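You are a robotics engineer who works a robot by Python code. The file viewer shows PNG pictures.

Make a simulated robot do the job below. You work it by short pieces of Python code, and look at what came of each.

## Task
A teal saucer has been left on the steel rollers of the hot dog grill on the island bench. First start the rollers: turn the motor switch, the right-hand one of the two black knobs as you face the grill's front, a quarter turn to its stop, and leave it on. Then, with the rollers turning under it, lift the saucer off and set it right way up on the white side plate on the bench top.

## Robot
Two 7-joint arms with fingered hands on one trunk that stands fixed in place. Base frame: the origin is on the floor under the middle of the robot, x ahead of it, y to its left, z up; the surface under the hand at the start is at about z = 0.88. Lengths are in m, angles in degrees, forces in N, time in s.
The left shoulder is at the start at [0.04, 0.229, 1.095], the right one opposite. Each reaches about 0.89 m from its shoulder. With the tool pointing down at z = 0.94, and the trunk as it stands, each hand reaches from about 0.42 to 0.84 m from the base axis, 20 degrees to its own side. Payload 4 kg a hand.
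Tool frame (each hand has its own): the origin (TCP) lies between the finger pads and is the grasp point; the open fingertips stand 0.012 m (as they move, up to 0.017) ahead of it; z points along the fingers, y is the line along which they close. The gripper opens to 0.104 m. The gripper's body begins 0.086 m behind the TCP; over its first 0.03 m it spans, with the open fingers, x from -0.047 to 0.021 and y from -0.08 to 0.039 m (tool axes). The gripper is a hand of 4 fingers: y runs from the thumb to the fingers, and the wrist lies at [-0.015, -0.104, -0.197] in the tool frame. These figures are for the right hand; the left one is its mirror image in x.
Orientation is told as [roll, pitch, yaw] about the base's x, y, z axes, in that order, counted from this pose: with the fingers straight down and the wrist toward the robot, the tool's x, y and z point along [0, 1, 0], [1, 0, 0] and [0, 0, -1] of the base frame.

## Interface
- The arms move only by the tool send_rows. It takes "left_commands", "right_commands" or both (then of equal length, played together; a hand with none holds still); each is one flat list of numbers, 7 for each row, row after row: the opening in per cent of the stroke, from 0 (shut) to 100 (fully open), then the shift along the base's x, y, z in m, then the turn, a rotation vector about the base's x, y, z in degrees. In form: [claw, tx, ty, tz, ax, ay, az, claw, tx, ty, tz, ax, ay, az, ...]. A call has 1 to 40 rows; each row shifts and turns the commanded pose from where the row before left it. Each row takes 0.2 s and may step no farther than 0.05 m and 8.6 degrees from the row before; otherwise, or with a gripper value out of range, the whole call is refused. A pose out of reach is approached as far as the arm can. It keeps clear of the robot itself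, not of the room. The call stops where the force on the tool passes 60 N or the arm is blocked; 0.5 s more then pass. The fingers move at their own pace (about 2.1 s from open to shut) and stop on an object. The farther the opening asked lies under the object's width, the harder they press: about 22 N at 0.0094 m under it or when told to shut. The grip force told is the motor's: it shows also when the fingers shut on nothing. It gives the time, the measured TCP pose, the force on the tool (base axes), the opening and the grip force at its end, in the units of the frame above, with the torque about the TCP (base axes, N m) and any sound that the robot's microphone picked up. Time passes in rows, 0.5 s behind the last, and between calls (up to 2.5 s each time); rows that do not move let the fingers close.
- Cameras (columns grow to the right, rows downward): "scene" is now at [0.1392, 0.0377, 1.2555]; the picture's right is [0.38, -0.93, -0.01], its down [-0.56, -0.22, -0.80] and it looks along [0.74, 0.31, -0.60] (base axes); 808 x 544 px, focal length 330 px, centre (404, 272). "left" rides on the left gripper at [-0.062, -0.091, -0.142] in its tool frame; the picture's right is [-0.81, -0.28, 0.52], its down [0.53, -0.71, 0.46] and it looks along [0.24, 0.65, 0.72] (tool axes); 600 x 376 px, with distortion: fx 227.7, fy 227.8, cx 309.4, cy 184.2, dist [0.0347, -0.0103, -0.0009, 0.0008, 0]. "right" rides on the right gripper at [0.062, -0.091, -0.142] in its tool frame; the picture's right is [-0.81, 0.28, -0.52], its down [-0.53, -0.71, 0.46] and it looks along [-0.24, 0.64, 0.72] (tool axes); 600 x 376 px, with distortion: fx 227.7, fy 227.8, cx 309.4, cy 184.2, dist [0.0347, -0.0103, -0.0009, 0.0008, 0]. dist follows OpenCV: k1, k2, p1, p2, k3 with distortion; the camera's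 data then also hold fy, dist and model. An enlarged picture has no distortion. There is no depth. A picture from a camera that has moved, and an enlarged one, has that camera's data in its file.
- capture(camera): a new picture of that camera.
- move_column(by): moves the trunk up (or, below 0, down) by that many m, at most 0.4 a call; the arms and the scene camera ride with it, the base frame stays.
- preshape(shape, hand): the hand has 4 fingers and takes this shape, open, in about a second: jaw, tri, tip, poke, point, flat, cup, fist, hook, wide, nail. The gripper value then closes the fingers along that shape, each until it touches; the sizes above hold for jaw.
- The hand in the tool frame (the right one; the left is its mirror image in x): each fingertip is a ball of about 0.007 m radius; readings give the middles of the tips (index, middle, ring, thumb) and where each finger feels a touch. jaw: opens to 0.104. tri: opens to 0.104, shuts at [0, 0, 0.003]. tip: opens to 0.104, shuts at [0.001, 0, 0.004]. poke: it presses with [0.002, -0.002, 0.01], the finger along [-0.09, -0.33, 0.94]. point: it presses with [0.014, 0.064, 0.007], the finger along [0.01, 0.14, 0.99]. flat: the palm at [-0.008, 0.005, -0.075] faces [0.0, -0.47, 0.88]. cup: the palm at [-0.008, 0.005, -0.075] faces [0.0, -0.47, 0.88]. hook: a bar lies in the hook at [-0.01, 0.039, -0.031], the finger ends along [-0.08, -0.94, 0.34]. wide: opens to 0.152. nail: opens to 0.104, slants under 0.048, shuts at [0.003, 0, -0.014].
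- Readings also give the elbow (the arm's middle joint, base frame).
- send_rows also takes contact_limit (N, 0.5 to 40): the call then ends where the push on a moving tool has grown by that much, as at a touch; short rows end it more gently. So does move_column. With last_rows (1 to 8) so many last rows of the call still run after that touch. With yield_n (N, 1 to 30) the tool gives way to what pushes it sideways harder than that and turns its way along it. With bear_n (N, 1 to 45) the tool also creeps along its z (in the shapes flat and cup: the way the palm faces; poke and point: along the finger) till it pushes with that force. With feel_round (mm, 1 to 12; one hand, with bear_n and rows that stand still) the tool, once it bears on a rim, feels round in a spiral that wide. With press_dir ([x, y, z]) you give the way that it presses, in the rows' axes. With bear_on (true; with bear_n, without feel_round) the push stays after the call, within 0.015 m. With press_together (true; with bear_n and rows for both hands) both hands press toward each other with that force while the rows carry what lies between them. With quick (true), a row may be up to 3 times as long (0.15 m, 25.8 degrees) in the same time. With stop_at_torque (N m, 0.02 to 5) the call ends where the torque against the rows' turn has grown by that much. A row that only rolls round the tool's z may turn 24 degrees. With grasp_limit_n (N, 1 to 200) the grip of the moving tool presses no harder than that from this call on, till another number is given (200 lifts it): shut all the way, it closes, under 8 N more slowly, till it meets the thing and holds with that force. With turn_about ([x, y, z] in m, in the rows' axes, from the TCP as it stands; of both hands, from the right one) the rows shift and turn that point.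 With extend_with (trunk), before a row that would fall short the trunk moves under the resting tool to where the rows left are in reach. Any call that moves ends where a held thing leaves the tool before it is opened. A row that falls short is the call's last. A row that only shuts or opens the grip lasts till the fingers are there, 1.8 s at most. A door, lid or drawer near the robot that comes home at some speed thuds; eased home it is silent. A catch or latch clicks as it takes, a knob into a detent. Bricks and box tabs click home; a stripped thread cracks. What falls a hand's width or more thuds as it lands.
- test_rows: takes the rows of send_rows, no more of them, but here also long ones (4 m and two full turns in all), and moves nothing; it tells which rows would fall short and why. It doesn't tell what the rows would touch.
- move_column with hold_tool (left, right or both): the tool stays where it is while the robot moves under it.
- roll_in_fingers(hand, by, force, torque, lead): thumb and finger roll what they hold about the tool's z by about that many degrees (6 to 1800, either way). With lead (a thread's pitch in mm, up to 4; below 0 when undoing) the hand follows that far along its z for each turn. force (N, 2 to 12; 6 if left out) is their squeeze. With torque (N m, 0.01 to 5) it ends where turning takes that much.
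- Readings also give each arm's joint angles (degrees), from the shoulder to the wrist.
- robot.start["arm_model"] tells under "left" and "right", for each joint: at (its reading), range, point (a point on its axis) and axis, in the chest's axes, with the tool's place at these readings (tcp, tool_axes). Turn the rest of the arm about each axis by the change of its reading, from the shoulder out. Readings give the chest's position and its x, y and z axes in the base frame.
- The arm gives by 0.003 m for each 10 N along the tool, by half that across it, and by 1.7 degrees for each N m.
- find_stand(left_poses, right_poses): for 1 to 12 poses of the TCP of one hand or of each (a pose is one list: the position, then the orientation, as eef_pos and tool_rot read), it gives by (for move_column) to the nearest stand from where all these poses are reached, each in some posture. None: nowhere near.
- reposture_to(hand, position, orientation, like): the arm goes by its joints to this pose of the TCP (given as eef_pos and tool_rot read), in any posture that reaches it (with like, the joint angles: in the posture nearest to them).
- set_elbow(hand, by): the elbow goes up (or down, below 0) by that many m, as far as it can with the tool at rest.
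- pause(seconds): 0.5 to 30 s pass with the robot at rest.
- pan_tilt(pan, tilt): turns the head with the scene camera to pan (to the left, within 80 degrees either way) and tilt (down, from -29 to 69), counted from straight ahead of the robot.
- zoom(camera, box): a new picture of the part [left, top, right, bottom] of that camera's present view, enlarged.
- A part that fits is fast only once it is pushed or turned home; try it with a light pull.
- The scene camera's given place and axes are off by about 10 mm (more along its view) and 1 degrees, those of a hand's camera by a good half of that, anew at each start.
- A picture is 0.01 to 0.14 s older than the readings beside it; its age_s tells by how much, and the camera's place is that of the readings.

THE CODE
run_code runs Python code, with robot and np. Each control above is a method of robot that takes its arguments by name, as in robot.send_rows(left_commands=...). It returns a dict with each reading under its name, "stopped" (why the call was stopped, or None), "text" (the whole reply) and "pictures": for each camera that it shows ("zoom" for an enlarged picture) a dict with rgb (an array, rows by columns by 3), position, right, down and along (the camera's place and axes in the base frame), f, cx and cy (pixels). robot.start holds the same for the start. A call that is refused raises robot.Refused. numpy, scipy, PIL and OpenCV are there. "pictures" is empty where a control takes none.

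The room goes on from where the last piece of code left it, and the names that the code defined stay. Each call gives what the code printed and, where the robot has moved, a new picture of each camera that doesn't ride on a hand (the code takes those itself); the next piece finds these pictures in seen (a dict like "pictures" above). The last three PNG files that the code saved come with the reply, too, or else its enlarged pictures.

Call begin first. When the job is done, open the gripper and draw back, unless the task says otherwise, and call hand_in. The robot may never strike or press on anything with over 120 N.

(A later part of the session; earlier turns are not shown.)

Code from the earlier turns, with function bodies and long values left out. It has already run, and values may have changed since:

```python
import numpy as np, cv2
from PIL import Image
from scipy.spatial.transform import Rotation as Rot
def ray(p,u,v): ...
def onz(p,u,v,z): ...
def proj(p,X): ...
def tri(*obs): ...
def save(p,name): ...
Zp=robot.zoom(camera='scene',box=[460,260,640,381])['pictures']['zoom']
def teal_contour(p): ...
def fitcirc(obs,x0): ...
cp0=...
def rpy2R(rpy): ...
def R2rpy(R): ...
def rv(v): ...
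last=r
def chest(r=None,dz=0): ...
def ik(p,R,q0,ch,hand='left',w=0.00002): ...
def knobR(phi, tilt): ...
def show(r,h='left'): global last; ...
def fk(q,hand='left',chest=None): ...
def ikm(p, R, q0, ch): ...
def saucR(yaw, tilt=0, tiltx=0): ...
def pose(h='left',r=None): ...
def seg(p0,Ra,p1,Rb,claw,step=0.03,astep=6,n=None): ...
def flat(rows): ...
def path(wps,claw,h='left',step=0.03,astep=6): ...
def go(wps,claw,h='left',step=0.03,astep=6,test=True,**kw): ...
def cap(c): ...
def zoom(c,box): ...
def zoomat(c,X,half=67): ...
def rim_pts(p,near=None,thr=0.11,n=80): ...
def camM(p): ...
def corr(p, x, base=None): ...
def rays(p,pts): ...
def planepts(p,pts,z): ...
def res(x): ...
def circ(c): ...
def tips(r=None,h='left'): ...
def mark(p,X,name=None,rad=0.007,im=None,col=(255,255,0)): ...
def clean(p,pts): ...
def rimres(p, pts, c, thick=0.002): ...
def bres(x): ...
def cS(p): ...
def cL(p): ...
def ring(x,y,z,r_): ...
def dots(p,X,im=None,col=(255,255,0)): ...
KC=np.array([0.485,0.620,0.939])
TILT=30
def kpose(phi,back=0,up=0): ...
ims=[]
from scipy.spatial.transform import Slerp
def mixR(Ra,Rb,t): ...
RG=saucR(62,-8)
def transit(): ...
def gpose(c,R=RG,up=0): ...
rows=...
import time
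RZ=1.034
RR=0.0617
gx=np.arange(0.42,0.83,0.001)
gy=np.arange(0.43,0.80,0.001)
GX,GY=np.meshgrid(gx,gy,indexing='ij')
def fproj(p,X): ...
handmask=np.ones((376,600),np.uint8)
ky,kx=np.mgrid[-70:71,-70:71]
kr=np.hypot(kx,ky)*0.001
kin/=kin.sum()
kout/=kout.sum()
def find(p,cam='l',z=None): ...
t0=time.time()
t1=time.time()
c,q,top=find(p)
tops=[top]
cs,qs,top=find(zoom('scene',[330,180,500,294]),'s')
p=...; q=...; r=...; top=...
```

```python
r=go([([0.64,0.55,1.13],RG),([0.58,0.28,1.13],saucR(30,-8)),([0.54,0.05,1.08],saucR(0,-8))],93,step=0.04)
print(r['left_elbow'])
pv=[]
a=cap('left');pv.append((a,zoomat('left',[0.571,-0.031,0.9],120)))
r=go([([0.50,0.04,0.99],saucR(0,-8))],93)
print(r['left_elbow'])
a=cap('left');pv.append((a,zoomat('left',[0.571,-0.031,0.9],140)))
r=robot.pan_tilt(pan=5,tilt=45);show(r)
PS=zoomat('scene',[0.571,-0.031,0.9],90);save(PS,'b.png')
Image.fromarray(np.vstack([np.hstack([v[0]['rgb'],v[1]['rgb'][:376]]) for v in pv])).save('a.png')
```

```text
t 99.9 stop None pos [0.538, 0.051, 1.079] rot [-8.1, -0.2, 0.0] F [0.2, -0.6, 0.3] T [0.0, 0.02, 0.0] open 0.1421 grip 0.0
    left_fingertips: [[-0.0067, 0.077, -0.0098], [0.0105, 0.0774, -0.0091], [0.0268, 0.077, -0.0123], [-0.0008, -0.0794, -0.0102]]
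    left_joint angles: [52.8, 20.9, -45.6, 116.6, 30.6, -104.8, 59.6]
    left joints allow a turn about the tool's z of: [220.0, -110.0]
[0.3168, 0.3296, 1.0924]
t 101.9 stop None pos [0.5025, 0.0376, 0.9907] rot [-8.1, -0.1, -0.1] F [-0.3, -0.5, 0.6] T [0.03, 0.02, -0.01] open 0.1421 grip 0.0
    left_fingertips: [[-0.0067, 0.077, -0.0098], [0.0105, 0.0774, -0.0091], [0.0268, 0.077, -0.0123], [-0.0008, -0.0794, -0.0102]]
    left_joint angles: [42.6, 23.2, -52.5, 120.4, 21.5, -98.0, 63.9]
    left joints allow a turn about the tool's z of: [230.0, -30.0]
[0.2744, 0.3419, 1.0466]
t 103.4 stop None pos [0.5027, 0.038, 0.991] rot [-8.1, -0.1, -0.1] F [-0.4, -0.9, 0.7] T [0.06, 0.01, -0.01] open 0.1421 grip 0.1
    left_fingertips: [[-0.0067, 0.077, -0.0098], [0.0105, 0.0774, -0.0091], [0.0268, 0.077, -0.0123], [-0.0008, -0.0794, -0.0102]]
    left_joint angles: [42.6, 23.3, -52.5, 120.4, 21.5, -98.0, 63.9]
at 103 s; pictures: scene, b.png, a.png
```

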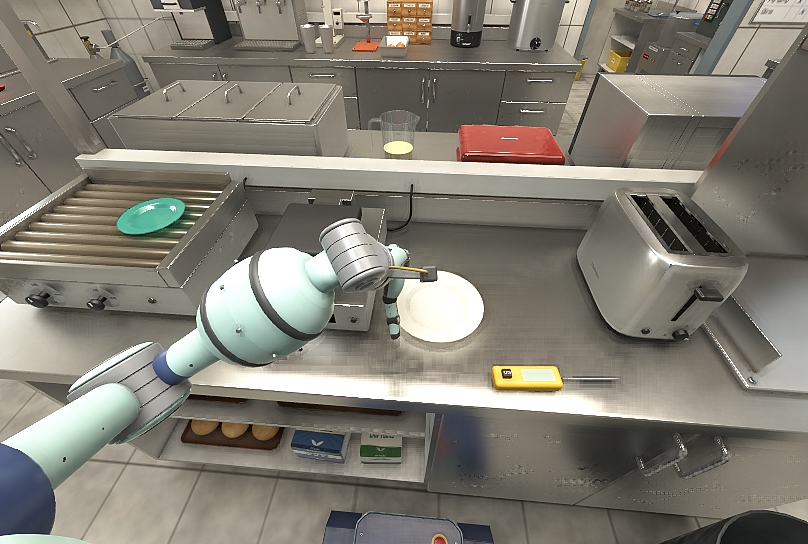

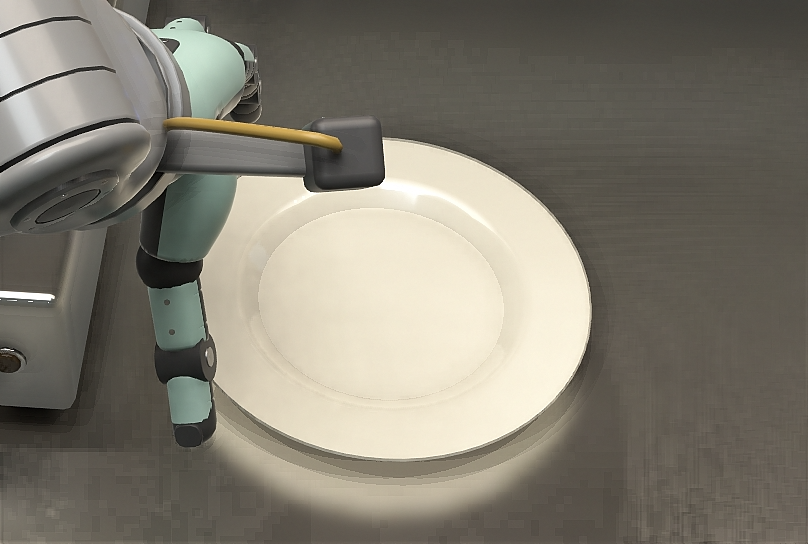

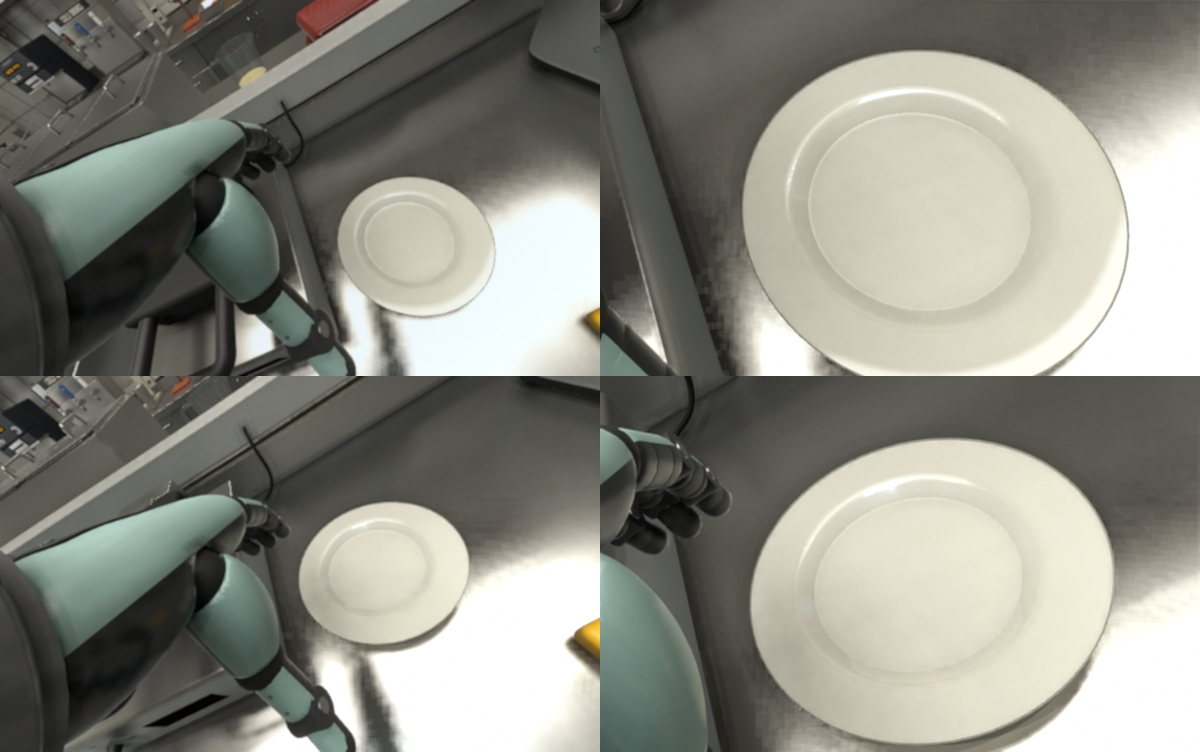

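```python
o1=[(142,210),(160,140),(220,75),(320,50),(420,72),(495,135),(528,230),(510,310),(165,300),(215,360)]
o2=[(150,232),(175,155),(250,85),(350,62),(440,85),(498,140),(514,200),(495,280),(430,345),(310,368),(215,340),(165,290)]
o3=[(591,305),(572,235),(510,172),(420,142),(570,380),(490,440),(400,459),(300,441),(230,398)]
print('rim',fitcirc([(cL(pv[0][1]),o1),(cL(pv[1][1]),o2),(cS(PS),o3),(cS(Zp),cp0)],[0.57,-0.03,0.9,0.09]))
f1=[(208,205),(230,145),(310,113),(390,138),(430,215),(405,280),(325,310),(245,283)]
f2=[(214,215),(245,152),(330,121),(400,148),(422,195),(395,262),(305,296),(235,268)]
f3=[(259,298),(290,235),(380,208),(470,240),(504,305),(470,372),(385,399),(295,370)]
f4=[(204,232),(235,175),(320,155),(430,180),(510,235),(539,298),(510,355),(420,378),(310,355),(230,298)]
print('floor',fitcirc([(cL(pv[0][1]),f1),(cL(pv[1][1]),f2),(cS(PS),f3),(cS(Zp),f4)],[0.57,-0.03,0.89,0.05]))
for yaw in [0,-15,-30]:
    rows=path([gpose([0.571,-0.031],saucR(yaw,-8),-0.04),gpose([0.571,-0.031],saucR(yaw,-8),-0.135)],93)
    print(yaw,robot.test_rows(left_commands=flat(rows))['text'])
```

```text
rim (array([ 0.5724, -0.0306,  0.9047,  0.0941]), np.float64(0.0009858495378409632))
floor (array([ 0.5744, -0.0303,  0.8909,  0.0569]), np.float64(0.0005622436558043453))
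0 every row is in reach
left fingertips at the last pose, as now bent (base frame): [[0.647, -0.04, 0.905], [0.648, -0.023, 0.902], [0.648, -0.007, 0.902], [0.491, -0.034, 0.905]]
-15 every row is in reach
left fingertips at the last pose, as now bent (base frame): [[0.642, -0.059, 0.905], [0.647, -0.043, 0.902], [0.651, -0.028, 0.902], [0.493, -0.013, 0.905]]
-30 every row is in reach
left fingertips at the last pose, as now bent (base frame): [[0.632, -0.077, 0.905], [0.641, -0.063, 0.902], [0.649, -0.049, 0.902], [0.5, 0.006, 0.905]]
at 103 s; pictures: scene
```

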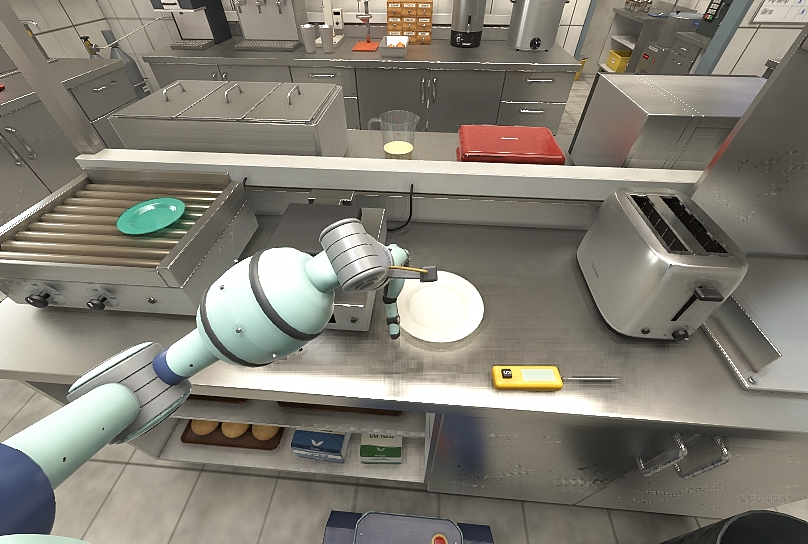

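```python
PC=np.array([0.573,-0.0305])
r=robot.pan_tilt(pan=45,tilt=36);show(r)
r=go([([0.54,0.05,1.10],saucR(0,-8)),([0.56,0.30,1.12],saucR(30,-8)),([0.52,0.55,1.11],saucR(55,-20))],93,step=0.04)
r=robot.preshape(shape='tip',hand='left');show(r)
r=go([([0.43,0.61,1.06],knobR(-20,50)),kpose(-45,0.05,0.03)],50)
print(r['left_elbow'])
r=go([kpose(-50,0.03,0.002)],50,contact_limit=5)
def correct(P,R,claw,n=2):
    p,Ra=pose()
    rows=seg(p,Ra,P,R,claw,n=1)+[[claw,0,0,0,0,0,0]]*n
    r=robot.send_rows(left_commands=flat(rows));show(r);return r
r=robot.send_rows(left_commands=[50,0,0,0,0,0,0]*2);show(r)
print(kpose(-50,0.03,0.002)[0],R2rpy(kpose(-50)[1]))
save(zoom('scene',[265,235,400,326]),'a.png')
p=zoomat('left',KC,75);mark(cL(p),np.vstack([tips(),KC]),'b.png')
```

```text
t 104.9 stop None pos [0.5026, 0.0379, 0.991] rot [-8.1, -0.1, -0.1] F [0.0, -1.0, 0.4] T [-0.01, 0.0, 0.03] open 0.1421 grip 0.0
    left_fingertips: [[-0.0067, 0.077, -0.0098], [0.0105, 0.0774, -0.0091], [0.0268, 0.077, -0.0123], [-0.0008, -0.0794, -0.0102]]
    left_joint angles: [42.6, 23.2, -52.5, 120.4, 21.5, -98.0, 63.9]
t 108.8 stop None pos [0.5202, 0.5508, 1.109] rot [-20.1, 0.2, 55.1] F [-0.6, -0.6, 0.9] T [0.0, 0.03, -0.01] open 0.1421 grip 0.0
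    left_fingertips: [[-0.0067, 0.077, -0.0098], [0.0105, 0.0774, -0.0091], [0.0268, 0.077, -0.0123], [-0.0008, -0.0794, -0.0102]]
    left_joint angles: [10.2, 69.3, 10.8, 107.3, 47.5, -83.7, 70.9]
    left joints allow a turn about the tool's z of: [150.0, -130.0]
t 109.7 stop None pos [0.5205, 0.5503, 1.109] rot [-19.9, 0.1, 55.1] F [-0.9, 0.8, 0.7] T [0.01, 0.0, -0.03] open 0.104 grip 0.0
    left_fingertips: [[-0.001, 0.059, 0.0027], [0.0093, -0.0022, -0.0436], [0.0251, -0.0076, -0.05], [-0.0012, -0.0593, 0.0022]]
    left_joint angles: [10.5, 69.4, 10.4, 107.4, 47.4, -83.9, 71.0]
t 112.9 stop None pos [0.4323, 0.6233, 0.9734] rot [-60.2, 45.2, 90.7] F [1.0, 0.6, 0.5] T [0.02, 0.0, 0.0] open 0.0512 grip 0.1
    left_fingertips: [[-0.0005, 0.0332, 0.0042], [0.0091, -0.0046, -0.0468], [0.025, -0.0067, -0.0541], [0.0, -0.0346, 0.0029]]
    left_joint angles: [-7.9, 29.1, 50.4, 103.2, 46.8, -76.3, 97.0]
    left joints allow a turn about the tool's z of: [60.0, -110.0]
[0.0202, 0.4156, 0.9827]
t 114.8 stop None pos [0.4514, 0.6183, 0.9416] rot [-59.8, 49.7, 90.9] F [-0.4, 0.2, -0.2] T [0.01, -0.01, -0.01] open 0.0512 grip 0.0
    left_fingertips: [[-0.0005, 0.0332, 0.0042], [0.0091, -0.0046, -0.0468], [0.025, -0.0067, -0.0541], [0.0, -0.0346, 0.0029]]
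    left_joint angles: [-5.3, 28.8, 47.1, 96.6, 47.9, -73.9, 96.5]
    left joints allow a turn about the tool's z of: [60.0, -110.0]
t 115.3 stop None pos [0.4514, 0.6184, 0.9417] rot [-59.8, 49.6, 91.0] F [0.2, -0.7, -0.2] T [-0.01, -0.01, 0.02] open 0.0512 grip 0.0
    left_mean force: [-0.19, -0.01, 0.03]
    left_fingertips: [[-0.0005, 0.0332, 0.0042], [0.0091, -0.0046, -0.0468], [0.025, -0.0067, -0.0541], [0.0, -0.0346, 0.0029]]
    left_joint angles: [-5.3, 28.8, 47.2, 96.7, 47.8, -73.9, 96.5]
    left joints allow a turn about the tool's z of: [60.0, -110.0]
[0.4524 0.6211 0.942 ] [-60.   50.   90.8]
at 115 s; pictures: scene, a.png, b.png
```

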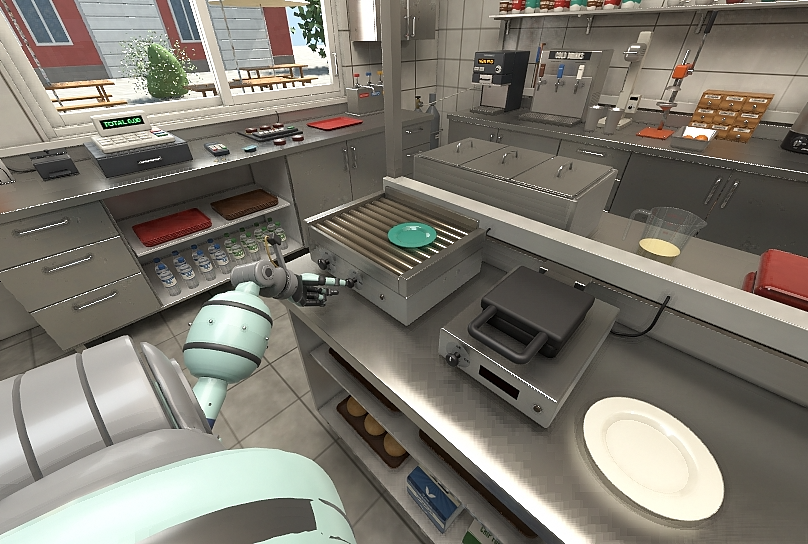

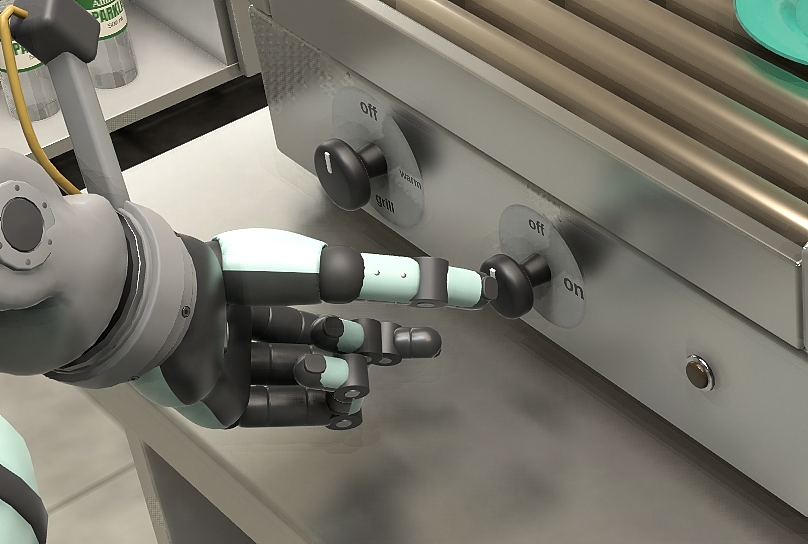

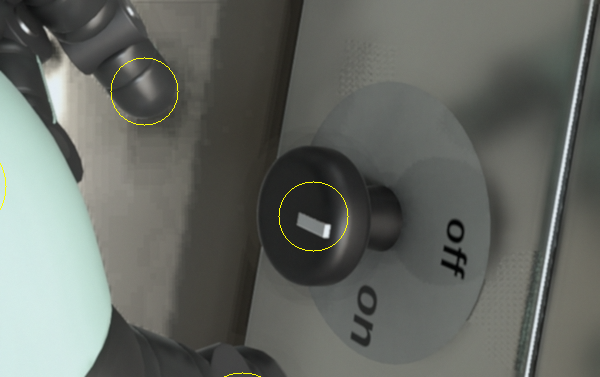

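```python
r=go([kpose(-50)],46,step=0.006,contact_limit=4)
r=robot.send_rows(left_commands=[46,0,0,0,0,0,0]*2);show(r)
print(kpose(-50)[0],tips())
if np.linalg.norm(pose()[0]-kpose(-50)[0])>0.0012: correct(*kpose(-50),46)
r=robot.send_rows(left_commands=[10,0,0,0,0,0,0]*5,grasp_limit_n=18);show(r)
print(tips())
save(zoom('scene',[265,235,400,326]),'a.png')
p=zoomat('left',KC,75);mark(cL(p),np.vstack([tips(),KC]),'b.png')
```

```text
t 117.0 stop None pos [0.4831, 0.6233, 0.9395] rot [-60.3, 49.9, 90.5] F [0.3, 0.1, 0.3] T [-0.02, -0.02, 0.01] open 0.0471 grip 0.0
    left_fingertips: [[-0.0007, 0.0312, 0.0045], [0.0091, -0.0046, -0.0468], [0.025, -0.0067, -0.0541], [0.0, -0.0328, 0.0027]]
    left_joint angles: [-0.5, 30.4, 43.5, 91.7, 46.2, -72.4, 96.7]
    left joints allow a turn about the tool's z of: [50.0, -90.0]
t 117.5 stop None pos [0.4831, 0.6233, 0.9395] rot [-60.3, 49.9, 90.5] F [0.4, 0.1, 0.3] T [-0.03, 0.01, 0.01] open 0.0471 grip 0.1
    left_mean force: [-0.06, -0.3, -0.13]
    left_fingertips: [[-0.0007, 0.0312, 0.0045], [0.0091, -0.0046, -0.0468], [0.025, -0.0067, -0.0541], [0.0, -0.0328, 0.0027]]
    left_joint angles: [-0.5, 30.4, 43.5, 91.7, 46.2, -72.3, 96.8]
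    left joints allow a turn about the tool's z of: [50.0, -90.0]
[0.4824 0.6211 0.94  ] [[0.4872 0.6422 0.9146]
 [0.4379 0.6316 0.9529]
 [0.4237 0.6224 0.9479]
 [0.4856 0.6012 0.9637]]
t 118.2 stop None pos [0.4815, 0.6208, 0.9388] rot [-59.7, 50.2, 91.1] F [-0.1, 0.6, -0.3] T [-0.01, 0.0, -0.01] open 0.0471 grip 0.1
    left_mean force: [-0.02, 0.12, 0.21]
    left_fingertips: [[-0.0007, 0.0312, 0.0045], [0.0091, -0.0046, -0.0468], [0.025, -0.0067, -0.0541], [0.0, -0.0328, 0.0027]]
    left_joint angles: [-0.5, 30.4, 43.4, 92.1, 46.0, -73.0, 97.3]
    left joints allow a turn about the tool's z of: [60.0, -100.0]
t 120.4 stop None pos [0.4816, 0.6209, 0.9386] rot [-59.6, 50.2, 91.1] F [-1.3, 0.1, 0.2] T [0.01, 0.01, 0.0] open 0.0221 grip 18.3
    left_mean force: [-0.39, 0.1, -0.03]
    left_fingertips: [[-0.0001, 0.0176, 0.0042], [0.0095, -0.0033, -0.058], [0.0253, -0.0043, -0.0647], [-0.0004, -0.0178, 0.0032]]
    left_touch: [[0.0007, 0.0134, 0.0051], -, -, [-0.001, -0.0129, 0.0031]]
    left_joint angles: [-0.5, 30.4, 43.4, 92.2, 46.0, -73.0, 97.4]
    left joints allow a turn about the tool's z of: [60.0, -100.0]
[[0.4851 0.6307 0.9238]
 [0.4265 0.634  0.9547]
 [0.4129 0.6252 0.9489]
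 [0.4848 0.6086 0.9515]]
at 120 s; pictures: scene, a.png, b.png
```

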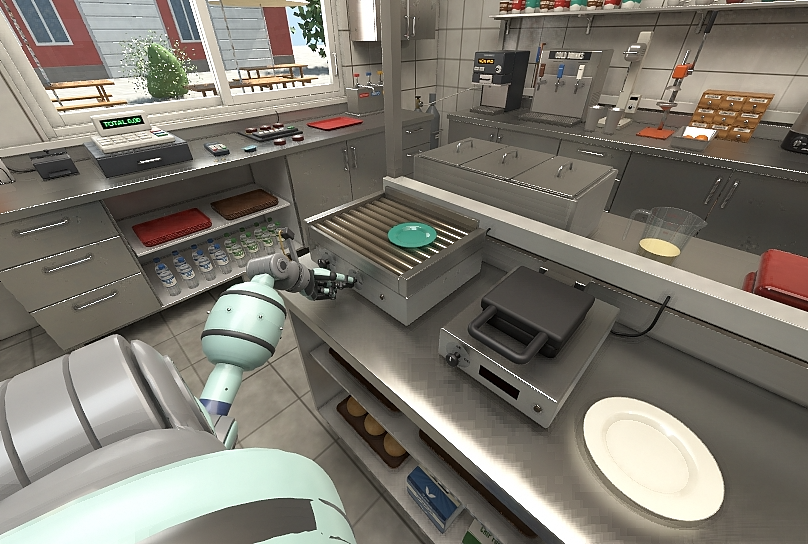

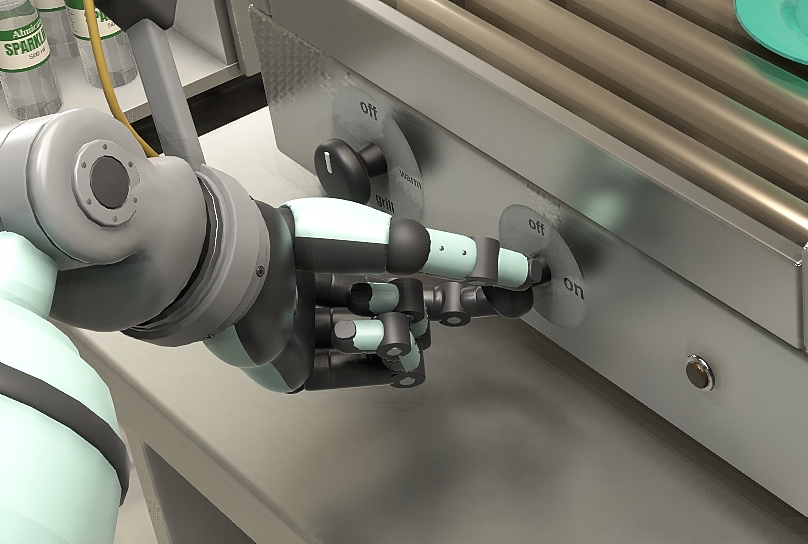

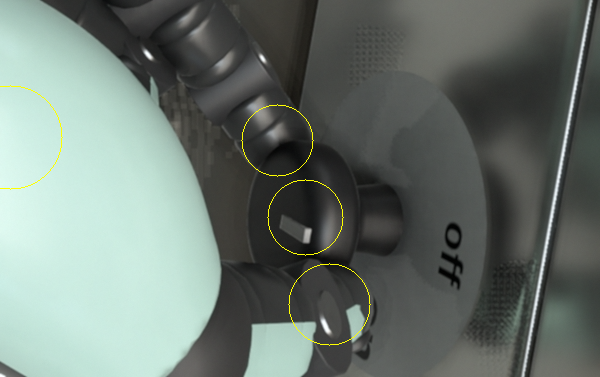

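```python
AX=rv([0,0,0.8])@np.array([1.,0,0])
def turn(steps,**kw):
    p,R=pose()
    rows=[[10,0,0,0,*(AX*s_)] for s_ in steps]
    r=robot.send_rows(left_commands=flat(rows),turn_about=[float(a) for a in R@np.array([0,0,0.004])],**kw);show(r);return r
r=turn([4]*6+[0,0],stop_at_torque=0.35)
p=zoomat('left',KC,75);save(p,'b.png')
print(find(zoom('scene',[330,180,500,294]),'s')[:2])
```

```text
t 122.1 stop None pos [0.4815, 0.62, 0.9402] rot [-59.5, 26.3, 90.8] F [-2.7, -0.4, -0.3] T [-0.01, -0.02, -0.01] open 0.0214 grip 18.6
    left_mean force: [-1.17, 0.89, -0.47]
    left_fingertips: [[0.0004, 0.0182, 0.0041], [0.0092, -0.0019, -0.0586], [0.0253, -0.0045, -0.0659], [-0.0017, -0.0184, 0.0019]]
    left_touch: [[0.0008, 0.0144, 0.0048], -, -, [-0.0005, -0.0131, 0.0027]]
    left_joint angles: [-5.4, 26.7, 38.7, 101.4, 27.5, -60.7, 94.8]
    left joints allow a turn about the tool's z of: [350.0, -130.0]
(array([0.652, 0.563]), 0.6192775368690491)
at 122 s; pictures: scene, b.png
```

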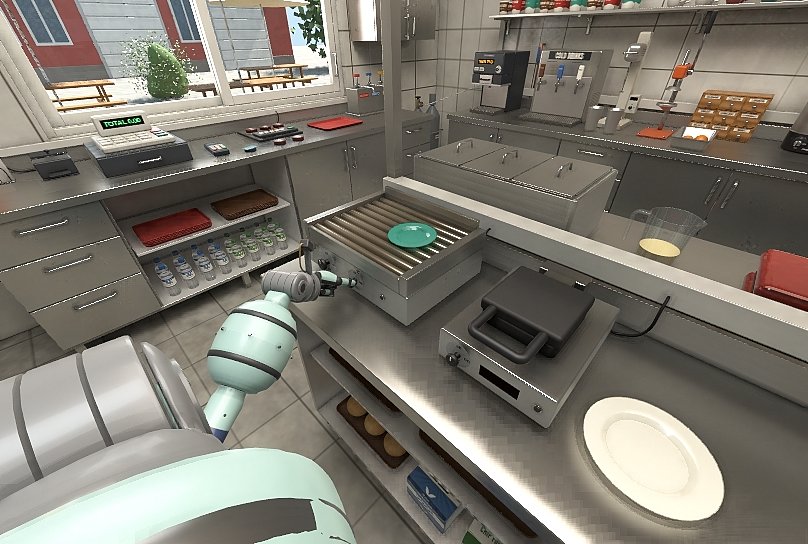

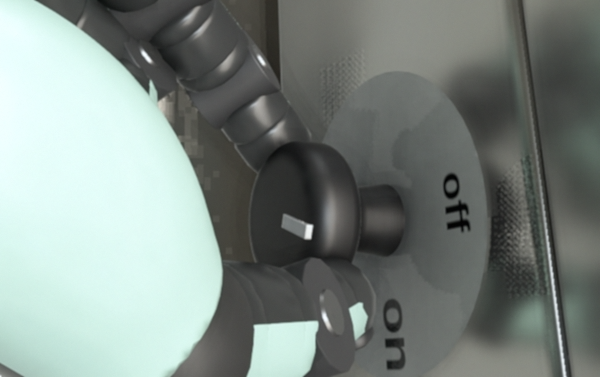

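```python
RG=rv([0,0,0])@saucR(62,-8)
def grasp_rows(c,v,R=RG,T0=0.6,zup=-0.001):
    p,Ra=pose();rows=[];k=0
    pred=lambda k:np.array([np.clip(c[0]+v[0]*(T0+0.25+0.2*k),0.51,0.728),c[1]+v[1]*(T0+0.25+0.2*k)])
    n1=int(max(1,np.ceil(np.linalg.norm(gpose(pred(3),R,0.025)[0]-p)/0.035),np.ceil(np.degrees(Rot.from_matrix(R@Ra.T).magnitude())/8)))
    P=gpose(pred(n1),R,0.025)[0];rows+=seg(p,Ra,P,R,94,n=n1);k=n1
    for up,cl in [(0.025,94),(0.010,94),(zup,94),(zup,94),(zup,60),(zup,60)]:
        k+=1;P2=gpose(pred(k),R,up)[0];rows.append([cl,*(P2-P),0,0,0]);P=P2
    rows+=[[60,0,0,0,0,0,0]]*2
    return rows
c0=np.array([0.651,0.562]);log=[]
ts=last['t']
r=turn([8]*7+[3]*7+[1],stop_at_torque=0.15);t_on=r['t']-1.2
phi=-r['left_tool_rot'][1]
if phi>36:
    r=robot.send_rows(left_commands=[50,0,0,0,0,0,0]);show(r)
    r=robot.send_rows(left_commands=flat(transit()));show(r)
    r=robot.preshape(shape='wide',hand='left');show(r)
    p=cap('left');c,q,top=find(p);v=(c-c0)/(r['t']+0.2-t_on);print('saucer',c,q,v);log.append((r['t'],c))
    if c[0]<0.63 and q>0.4:
        r=robot.send_rows(left_commands=flat(grasp_rows(c,[v[0],0])),grasp_limit_n=12);show(r)
        if not r['stopped'] and 0.112<r['left_opening']<0.13:
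            r=robot.send_rows(left_commands=[60,0,0,0.008,0,0,0]*2+[60,0,0,0.015,0,0,0]*3);show(r)
    save(p,'a.png')
Zx=zoom('scene',[300,200,480,321]);save(Zx,'b.png');print(find(Zx,'s')[:2])
```

```text
t 125.6 stop stopped in row 15 (left hand): the torque grew by the amount asked; the commanded pose is now the measured one pos [0.4801, 0.6187, 0.9378] rot [-59.7, -49.8, 91.1] F [-3.8, 3.2, -0.3] T [-0.14, -0.1, 0.07] open 0.0236 grip 18.3
    left_fingertips: [[-0.0063, 0.0175, 0.004], [0.0086, -0.0028, -0.0588], [0.0253, -0.0045, -0.0659], [-0.0026, -0.0168, 0.0022]]
    left_touch: [[-0.0064, 0.0139, 0.0043], -, -, [-0.0042, -0.0127, 0.004]]
    left_joint angles: [8.0, -4.6, 54.5, 91.8, -49.6, 12.2, 76.8]
    left joints allow a turn about the tool's z of: [260.0, -270.0]
    heard: click
    stopped in row 15 (left hand): the torque grew by the amount asked; the commanded pose is now the measured one
t 128.0 stop None pos [0.4808, 0.6174, 0.939] rot [-59.6, -49.8, 90.8] F [0.5, -0.1, 0.3] T [-0.01, -0.01, -0.03] open 0.0514 grip 0.0
    left_mean force: [-0.92, 0.54, -0.36]
    left_fingertips: [[0.0003, 0.0329, 0.0041], [0.0086, -0.0024, -0.0474], [0.0261, -0.007, -0.056], [-0.0001, -0.0341, 0.0032]]
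    left_joint angles: [7.7, -4.4, 54.2, 92.0, -49.5, 12.0, 76.8]
    left joints allow a turn about the tool's z of: [260.0, -270.0]
t 131.8 stop None pos [0.5695, 0.5865, 1.1111] rot [-7.9, 0.0, 62.3] F [-0.3, -0.1, 0.3] T [-0.03, 0.02, -0.02] open 0.0992 grip 0.1
    left_fingertips: [[-0.0002, 0.0586, 0.0021], [0.0086, -0.0024, -0.0474], [0.0249, -0.0069, -0.055], [-0.0005, -0.0585, 0.0016]]
    left_joint angles: [42.1, 55.5, -8.8, 89.0, 27.3, -99.0, 58.0]
    left joints allow a turn about the tool's z of: [120.0, -80.0]
t 133.0 stop None pos [0.5692, 0.5867, 1.1111] rot [-7.9, 0.0, 62.3] F [-0.1, -0.1, 0.8] T [0.01, 0.04, 0.0] open 0.1502 grip 0.1
    left_fingertips: [[-0.006, 0.0824, -0.0141], [0.0108, 0.0807, -0.0116], [0.0285, 0.0773, -0.0131], [-0.0004, -0.0828, -0.0145]]
    left_joint angles: [42.1, 55.5, -8.7, 88.9, 27.3, -98.9, 57.9]
saucer [0.601 0.564] 0.7670513987541199 [-0.0057  0.0002]
t 136.6 stop None pos [0.5939, 0.559, 1.0277] rot [-8.0, -0.2, 61.8] F [-1.5, -1.1, 2.4] T [0.0, 0.01, 0.03] open 0.1197 grip 5.4
    left_mean force: [-0.46, 0.28, 2.68]
    left_fingertips: [[-0.0061, 0.062, 0.0008], [0.0106, 0.0597, 0.0017], [0.0265, 0.0568, 0.0], [-0.0001, -0.0722, -0.0056]]
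    left_touch: [[-0.0066, 0.0549, -0.0046], [0.0074, 0.0612, 0.0056], [0.0276, 0.0551, -0.0035], [0.002, -0.0661, -0.0084]]
    left_joint angles: [36.5, 50.8, -12.6, 86.6, 22.9, -90.7, 63.3]
    left joints allow a turn about the tool's z of: [120.0, -80.0]
t 138.3 stop stopped in row 5 (left hand): the held thing left the tool; the commanded pose is now the measured one pos [0.5954, 0.5593, 1.0517] rot [-7.9, -0.1, 61.9] F [0.8, 0.0, -0.5] T [0.01, 0.02, 0.0] open 0.0998 grip 0.0
    left_fingertips: [[-0.0063, 0.0521, 0.0038], [0.0109, 0.0519, 0.0043], [0.0269, 0.0528, 0.0001], [0.0007, -0.0663, -0.0015]]
    left_joint angles: [39.3, 50.9, -12.3, 87.1, 23.4, -93.8, 61.9]
    left joints allow a turn about the tool's z of: [120.0, -80.0]
    stopped in row 5 (left hand): the held thing left the tool; the commanded pose is now the measured one
(array([0.572, 0.554]), 0.8424789905548096)
at 139 s; pictures: scene, a.png, b.png
```

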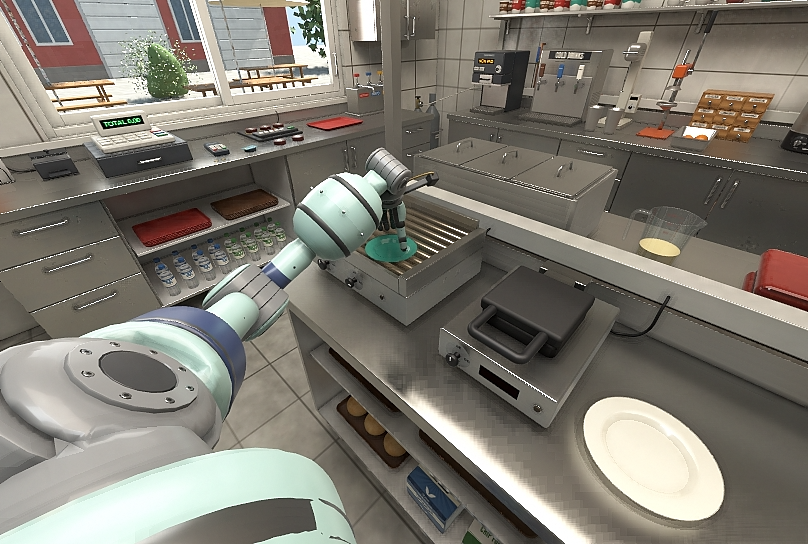

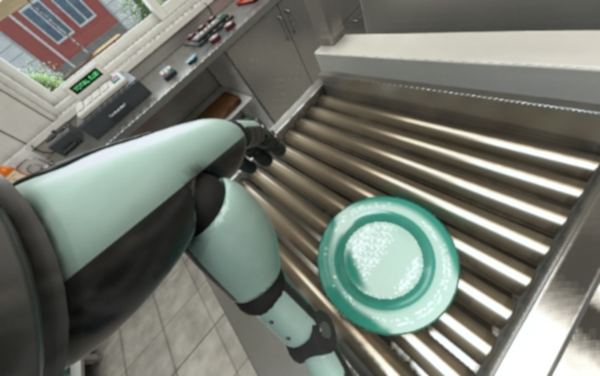

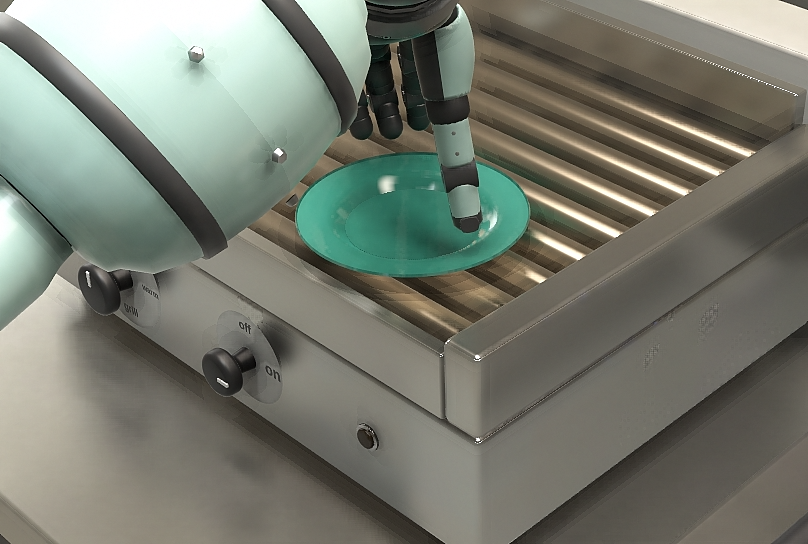

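```python
r=robot.send_rows(left_commands=[94,0,0,0.012,0,0,0,94,-0.015,0.01,0.012,0,0,0,94,-0.03,0.01,0.005,0,0,0]);show(r)
for i in range(3):
    p=cap('left');c,q,top=find(p);print(last['t'],c,q)
    if c[0]<0.535: break
    if i<2: last=robot.pause(seconds=1.5)
save(p,'a.png')
Zx=zoomat('scene',[0.54,0.56,1.02]);save(Zx,'b.png');print(find(Zx,'s')[:2])
```

```text
t 143.4 stop None pos [0.5493, 0.579, 1.0822] rot [-8.1, -0.3, 61.8] F [-0.7, 0.1, -0.3] T [-0.02, -0.01, -0.01] open 0.1365 grip 0.1
    left_fingertips: [[-0.0059, 0.0754, -0.0085], [0.0112, 0.0769, -0.0064], [0.0282, 0.0747, -0.0098], [0.0015, -0.0761, -0.0073]]
    left_joint angles: [32.8, 57.1, -4.8, 94.7, 28.8, -97.2, 61.3]
    left joints allow a turn about the tool's z of: [130.0, -100.0]
143.4 [0.548 0.555] 0.5375223755836487
145.9 [0.539 0.555] 0.5350074172019958
148.4 [0.539 0.554] 0.552499532699585
(array([0.539, 0.552]), 0.8847355246543884)
at 151 s; pictures: scene, a.png, b.png
```

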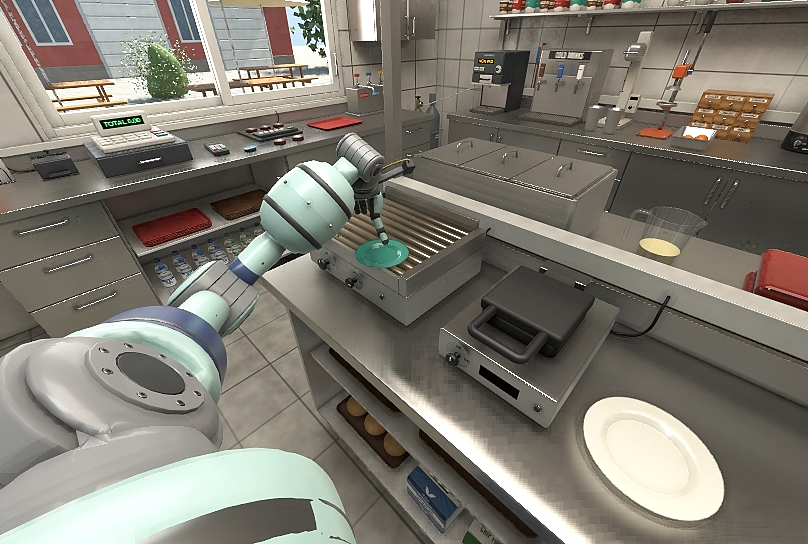

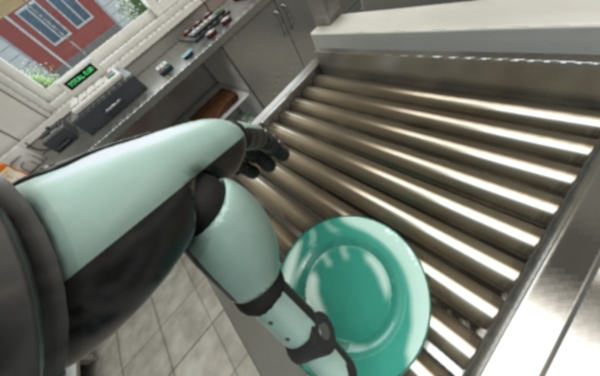

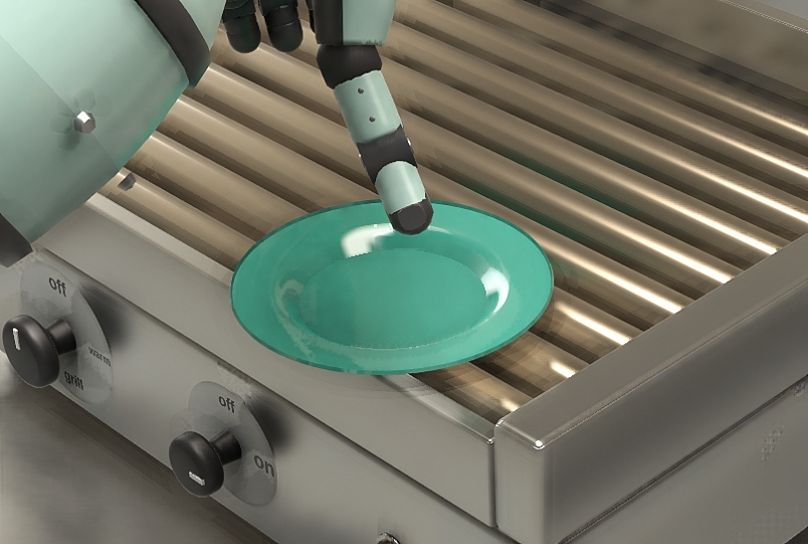

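```python
R2=saucR(10,-3,2)
def gpose2(c,up=0,R=None):
    R=R2 if R is None else R
    P=np.array([c[0],c[1],0])-R@np.array([0.007,0.006,-0.008]);P[2]=1.0255+up
    return P,R
r=go([gpose2([0.539,0.554],0.04)],100)
p=cap('left');c,q,top=find(p);print(c,q)
if q>0.4 and np.linalg.norm(c-[0.539,0.554])<0.012:
    r=go([gpose2(c,0.015)],100,step=0.012)
    r=go([gpose2(c,0.0)],100,step=0.005,contact_limit=3)
    print(gpose2(c)[0],tips())
p=cap('left');print(find(p)[:2]);save(p,'a.png')
Zx=zoomat('scene',[0.54,0.56,1.04]);save(Zx,'b.png')
```

```text
t 156.1 stop None pos [0.5305, 0.5485, 1.066] rot [-3.0, 1.9, 9.6] F [-0.6, 0.1, -0.3] T [-0.03, -0.03, 0.02] open 0.1518 grip 0.0
    left_fingertips: [[-0.0062, 0.082, -0.0144], [0.0105, 0.0833, -0.0127], [0.0283, 0.0831, -0.0173], [0.0004, -0.0829, -0.0153]]
    left_joint angles: [21.2, 64.1, 3.1, 93.8, 60.6, -80.0, 12.2]
    left joints allow a turn about the tool's z of: [90.0, -150.0]
[0.54  0.553] 0.6604128479957581
t 158.5 stop None pos [0.5337, 0.5438, 1.0392] rot [-3.0, 2.1, 10.0] F [0.1, 0.0, -0.3] T [0.03, 0.02, -0.01] open 0.1518 grip 0.0
    left_fingertips: [[-0.0062, 0.082, -0.0144], [0.0105, 0.0833, -0.0127], [0.0283, 0.0831, -0.0173], [0.0004, -0.0829, -0.0153]]
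    left_joint angles: [19.4, 62.5, 2.1, 93.3, 58.5, -77.3, 12.7]
    left joints allow a turn about the tool's z of: [90.0, -150.0]
t 160.2 stop None pos [0.5371, 0.543, 1.0254] rot [-2.8, 2.2, 10.1] F [-0.4, 0.7, -0.1] T [0.04, 0.03, 0.04] open 0.1518 grip 0.0
    left_fingertips: [[-0.0062, 0.082, -0.0144], [0.0105, 0.0833, -0.0127], [0.0283, 0.0831, -0.0173], [0.0004, -0.0829, -0.0153]]
    left_joint angles: [18.7, 61.7, 1.7, 92.5, 57.7, -75.8, 12.3]
    left joints allow a turn about the tool's z of: [90.0, -80.0]
[0.5351 0.5446 1.0255] [[0.6193 0.5521 1.0369]
 [0.6176 0.5686 1.0344]
 [0.6143 0.5863 1.0381]
 [0.4559 0.5297 1.0438]]
(array([0.541, 0.552]), 0.5810927152633667)
at 163 s; pictures: scene, a.png, b.png
```

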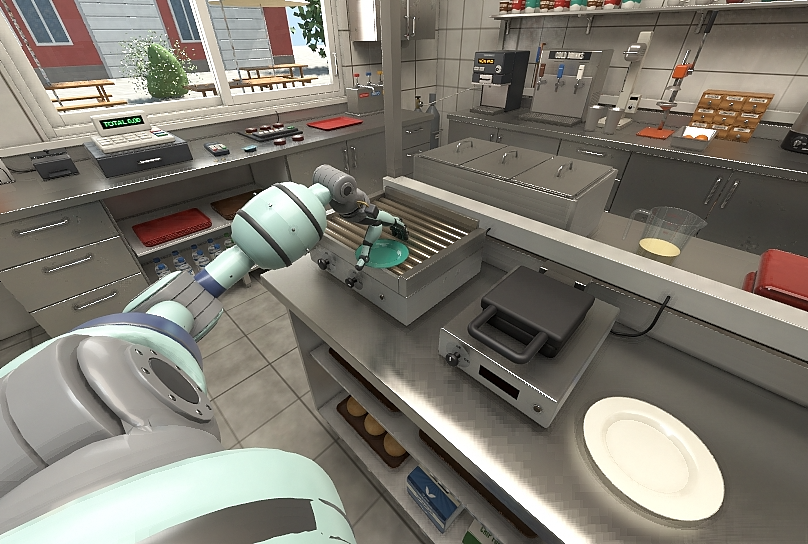

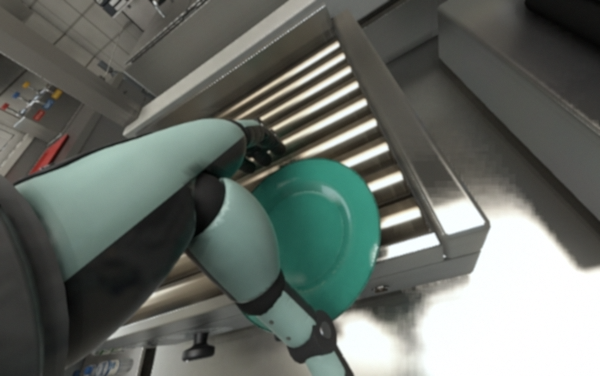

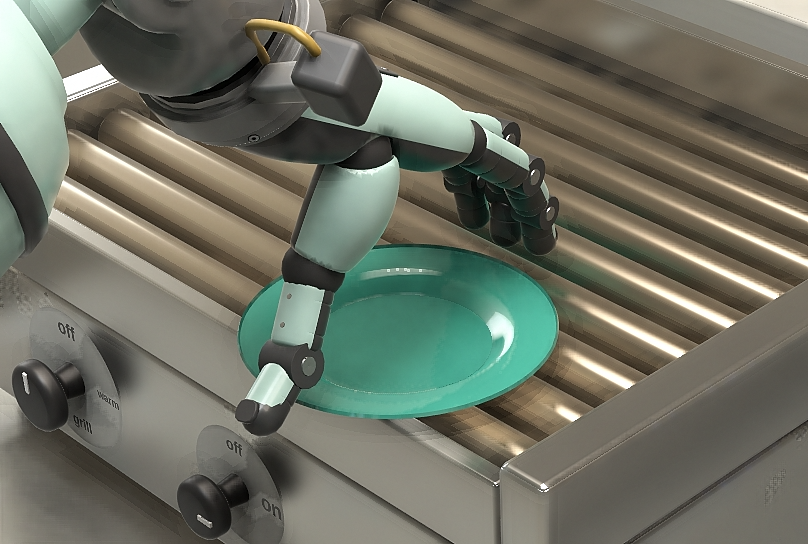

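```python
r=robot.send_rows(left_commands=[100,-0.003,0.001,0,0,0,0]);show(r)
r=robot.send_rows(left_commands=[55,0,0,0,0,0,0]*6,grasp_limit_n=14);show(r)
r=robot.pause(seconds=1.0);show(r)
print(tips())
p=cap('left');print(find(p)[:2]);save(p,'a.png')
Zx=zoomat('scene',[0.54,0.56,1.04]);save(Zx,'b.png')
```

```text
t 165.1 stop None pos [0.5337, 0.5466, 1.0258] rot [-3.0, 2.1, 10.0] F [1.2, 0.7, -0.2] T [0.01, 0.03, 0.02] open 0.1518 grip 0.0
    left_fingertips: [[-0.0062, 0.082, -0.0144], [0.0105, 0.0833, -0.0127], [0.0283, 0.0831, -0.0173], [0.0004, -0.0829, -0.0153]]
    left_joint angles: [17.6, 62.1, 2.5, 93.0, 58.2, -75.7, 12.3]
    left joints allow a turn about the tool's z of: [90.0, -80.0]
t 168.1 stop None pos [0.5365, 0.5467, 1.0288] rot [-2.9, 1.7, 9.8] F [6.1, 2.8, 1.3] T [-0.01, -0.04, -0.09] open 0.1161 grip 13.9
    left_mean force: [4.41, 1.01, 1.19]
    left_fingertips: [[-0.0061, 0.0682, -0.0035], [0.0116, 0.0656, 0.0025], [0.0274, 0.0628, -0.002], [-0.0006, -0.064, -0.0025]]
    left_touch: [[-0.0059, 0.063, -0.0071], [0.0097, 0.0636, -0.0089], [0.027, 0.0589, -0.0089], [-0.0009, -0.059, -0.003]]
    left_joint angles: [18.0, 62.1, 2.5, 92.8, 58.2, -75.5, 12.0]
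    left joints allow a turn about the tool's z of: [90.0, -80.0]
t 169.4 stop None pos [0.5366, 0.5468, 1.0287] rot [-2.9, 1.7, 9.8] F [7.0, 3.0, 2.2] T [0.01, -0.08, -0.11] open 0.1166 grip 13.8
    left_mean force: [7.01, 2.23, 2.06]
    left_fingertips: [[-0.0061, 0.0682, -0.0035], [0.0123, 0.0644, 0.0012], [0.0274, 0.0628, -0.002], [0.0001, -0.0652, -0.0022]]
    left_touch: [[-0.0069, 0.0631, -0.0076], [0.011, 0.0633, -0.0079], [0.0271, 0.0599, -0.0093], [-0.0002, -0.0592, -0.0033]]
    left_joint angles: [18.0, 62.1, 2.5, 92.7, 58.3, -75.5, 11.9]
[[0.6049 0.5526 1.0305]
 [0.5979 0.5698 1.025 ]
 [0.5938 0.5846 1.0274]
 [0.4724 0.5359 1.0328]]
(array([0.541, 0.551]), 0.5451380014419556)
at 172 s; pictures: scene, a.png, b.png
```

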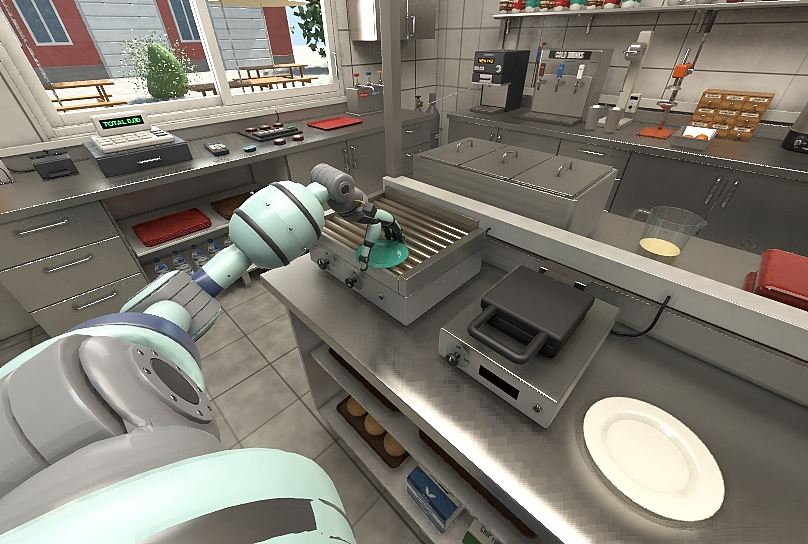

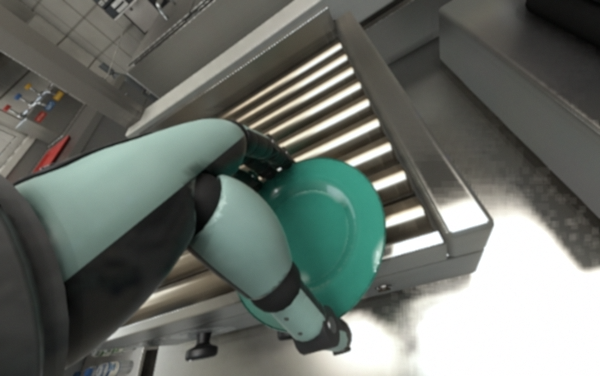

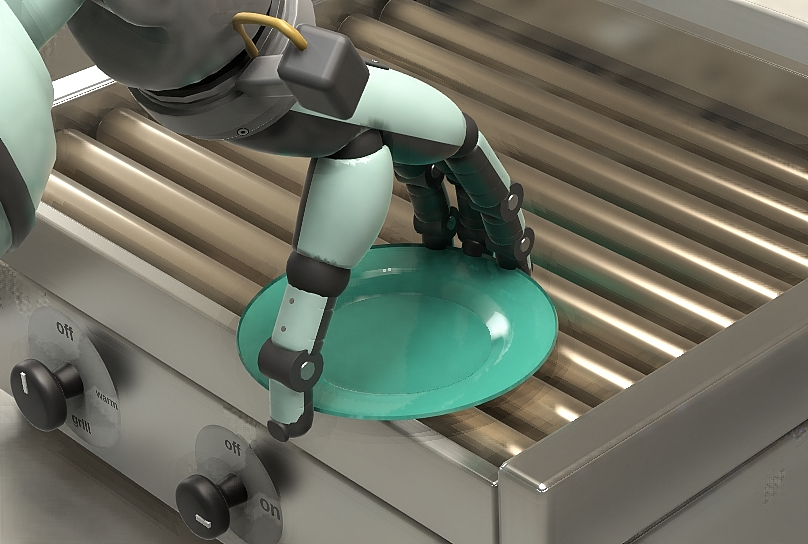

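```python
r=robot.send_rows(left_commands=[55,0.002,0,0.001,0,0,0]*3+[55,0.001,0,0.004,0,0,0]*3+[55,0,0,0,0,0,0]*2);show(r)
r=robot.pause(seconds=2.0);show(r)
r=robot.pause(seconds=2.0);show(r)
print(tips())
p=cap('left');print(find(p,z=RZ+0.013)[:2]);save(p,'a.png')
Zx=zoomat('scene',[0.54,0.56,1.04]);save(Zx,'b.png')
```

```text
t 175.4 stop None pos [0.5433, 0.5462, 1.0411] rot [-2.8, 1.9, 10.0] F [0.8, 0.4, -0.9] T [-0.01, 0.0, -0.01] open 0.1171 grip 14.6
    left_mean force: [-0.24, 0.06, -0.97]
    left_fingertips: [[-0.0061, 0.0682, -0.0035], [0.0123, 0.0644, 0.0012], [0.0287, 0.0618, -0.0009], [0.0001, -0.0652, -0.0022]]
    left_touch: [[-0.005, 0.0619, -0.0074], [0.0098, 0.0629, -0.0086], [0.027, 0.0578, -0.0089], [-0.0012, -0.0601, -0.0034]]
    left_joint angles: [22.2, 61.9, 0.3, 91.5, 58.1, -77.6, 11.9]
    left joints allow a turn about the tool's z of: [80.0, -150.0]
t 177.8 stop None pos [0.5434, 0.5461, 1.0409] rot [-2.8, 1.9, 10.0] F [-0.2, -1.5, -1.6] T [0.0, -0.01, 0.01] open 0.1175 grip 14.3
    left_mean force: [0.02, -0.04, -1.24]
    left_fingertips: [[-0.0061, 0.0682, -0.0035], [0.0123, 0.0644, 0.0012], [0.0287, 0.0618, -0.0009], [0.0005, -0.0647, -0.0013]]
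    left_touch: [[-0.0062, 0.0631, -0.0069], [0.0108, 0.0633, -0.0073], [0.0271, 0.0578, -0.0081], [-0.0008, -0.0604, -0.0025]]
    left_joint angles: [22.2, 61.9, 0.3, 91.5, 58.0, -77.6, 11.9]
t 180.3 stop None pos [0.5434, 0.5461, 1.0409] rot [-2.8, 1.9, 10.0] F [-0.7, -0.1, -1.4] T [0.01, 0.03, -0.02] open 0.1175 grip 14.0
    left_mean force: [-0.08, -0.06, -1.13]
    left_fingertips: [[-0.0061, 0.0682, -0.0035], [0.0123, 0.0644, 0.0012], [0.0287, 0.0618, -0.0009], [0.0005, -0.0647, -0.0013]]
    left_touch: [[-0.0059, 0.0624, -0.0074], [0.0096, 0.0632, -0.0084], [0.0264, 0.0577, -0.0078], [-0.0011, -0.0598, -0.0013]]
    left_joint angles: [22.2, 61.9, 0.3, 91.5, 58.0, -77.6, 11.9]
[[0.6117 0.5521 1.0424]
 [0.6046 0.5693 1.037 ]
 [0.5992 0.5851 1.0383]
 [0.4797 0.5354 1.0443]]
(array([0.545, 0.55 ]), 0.507296621799469)
at 183 s; pictures: scene, a.png, b.png
```

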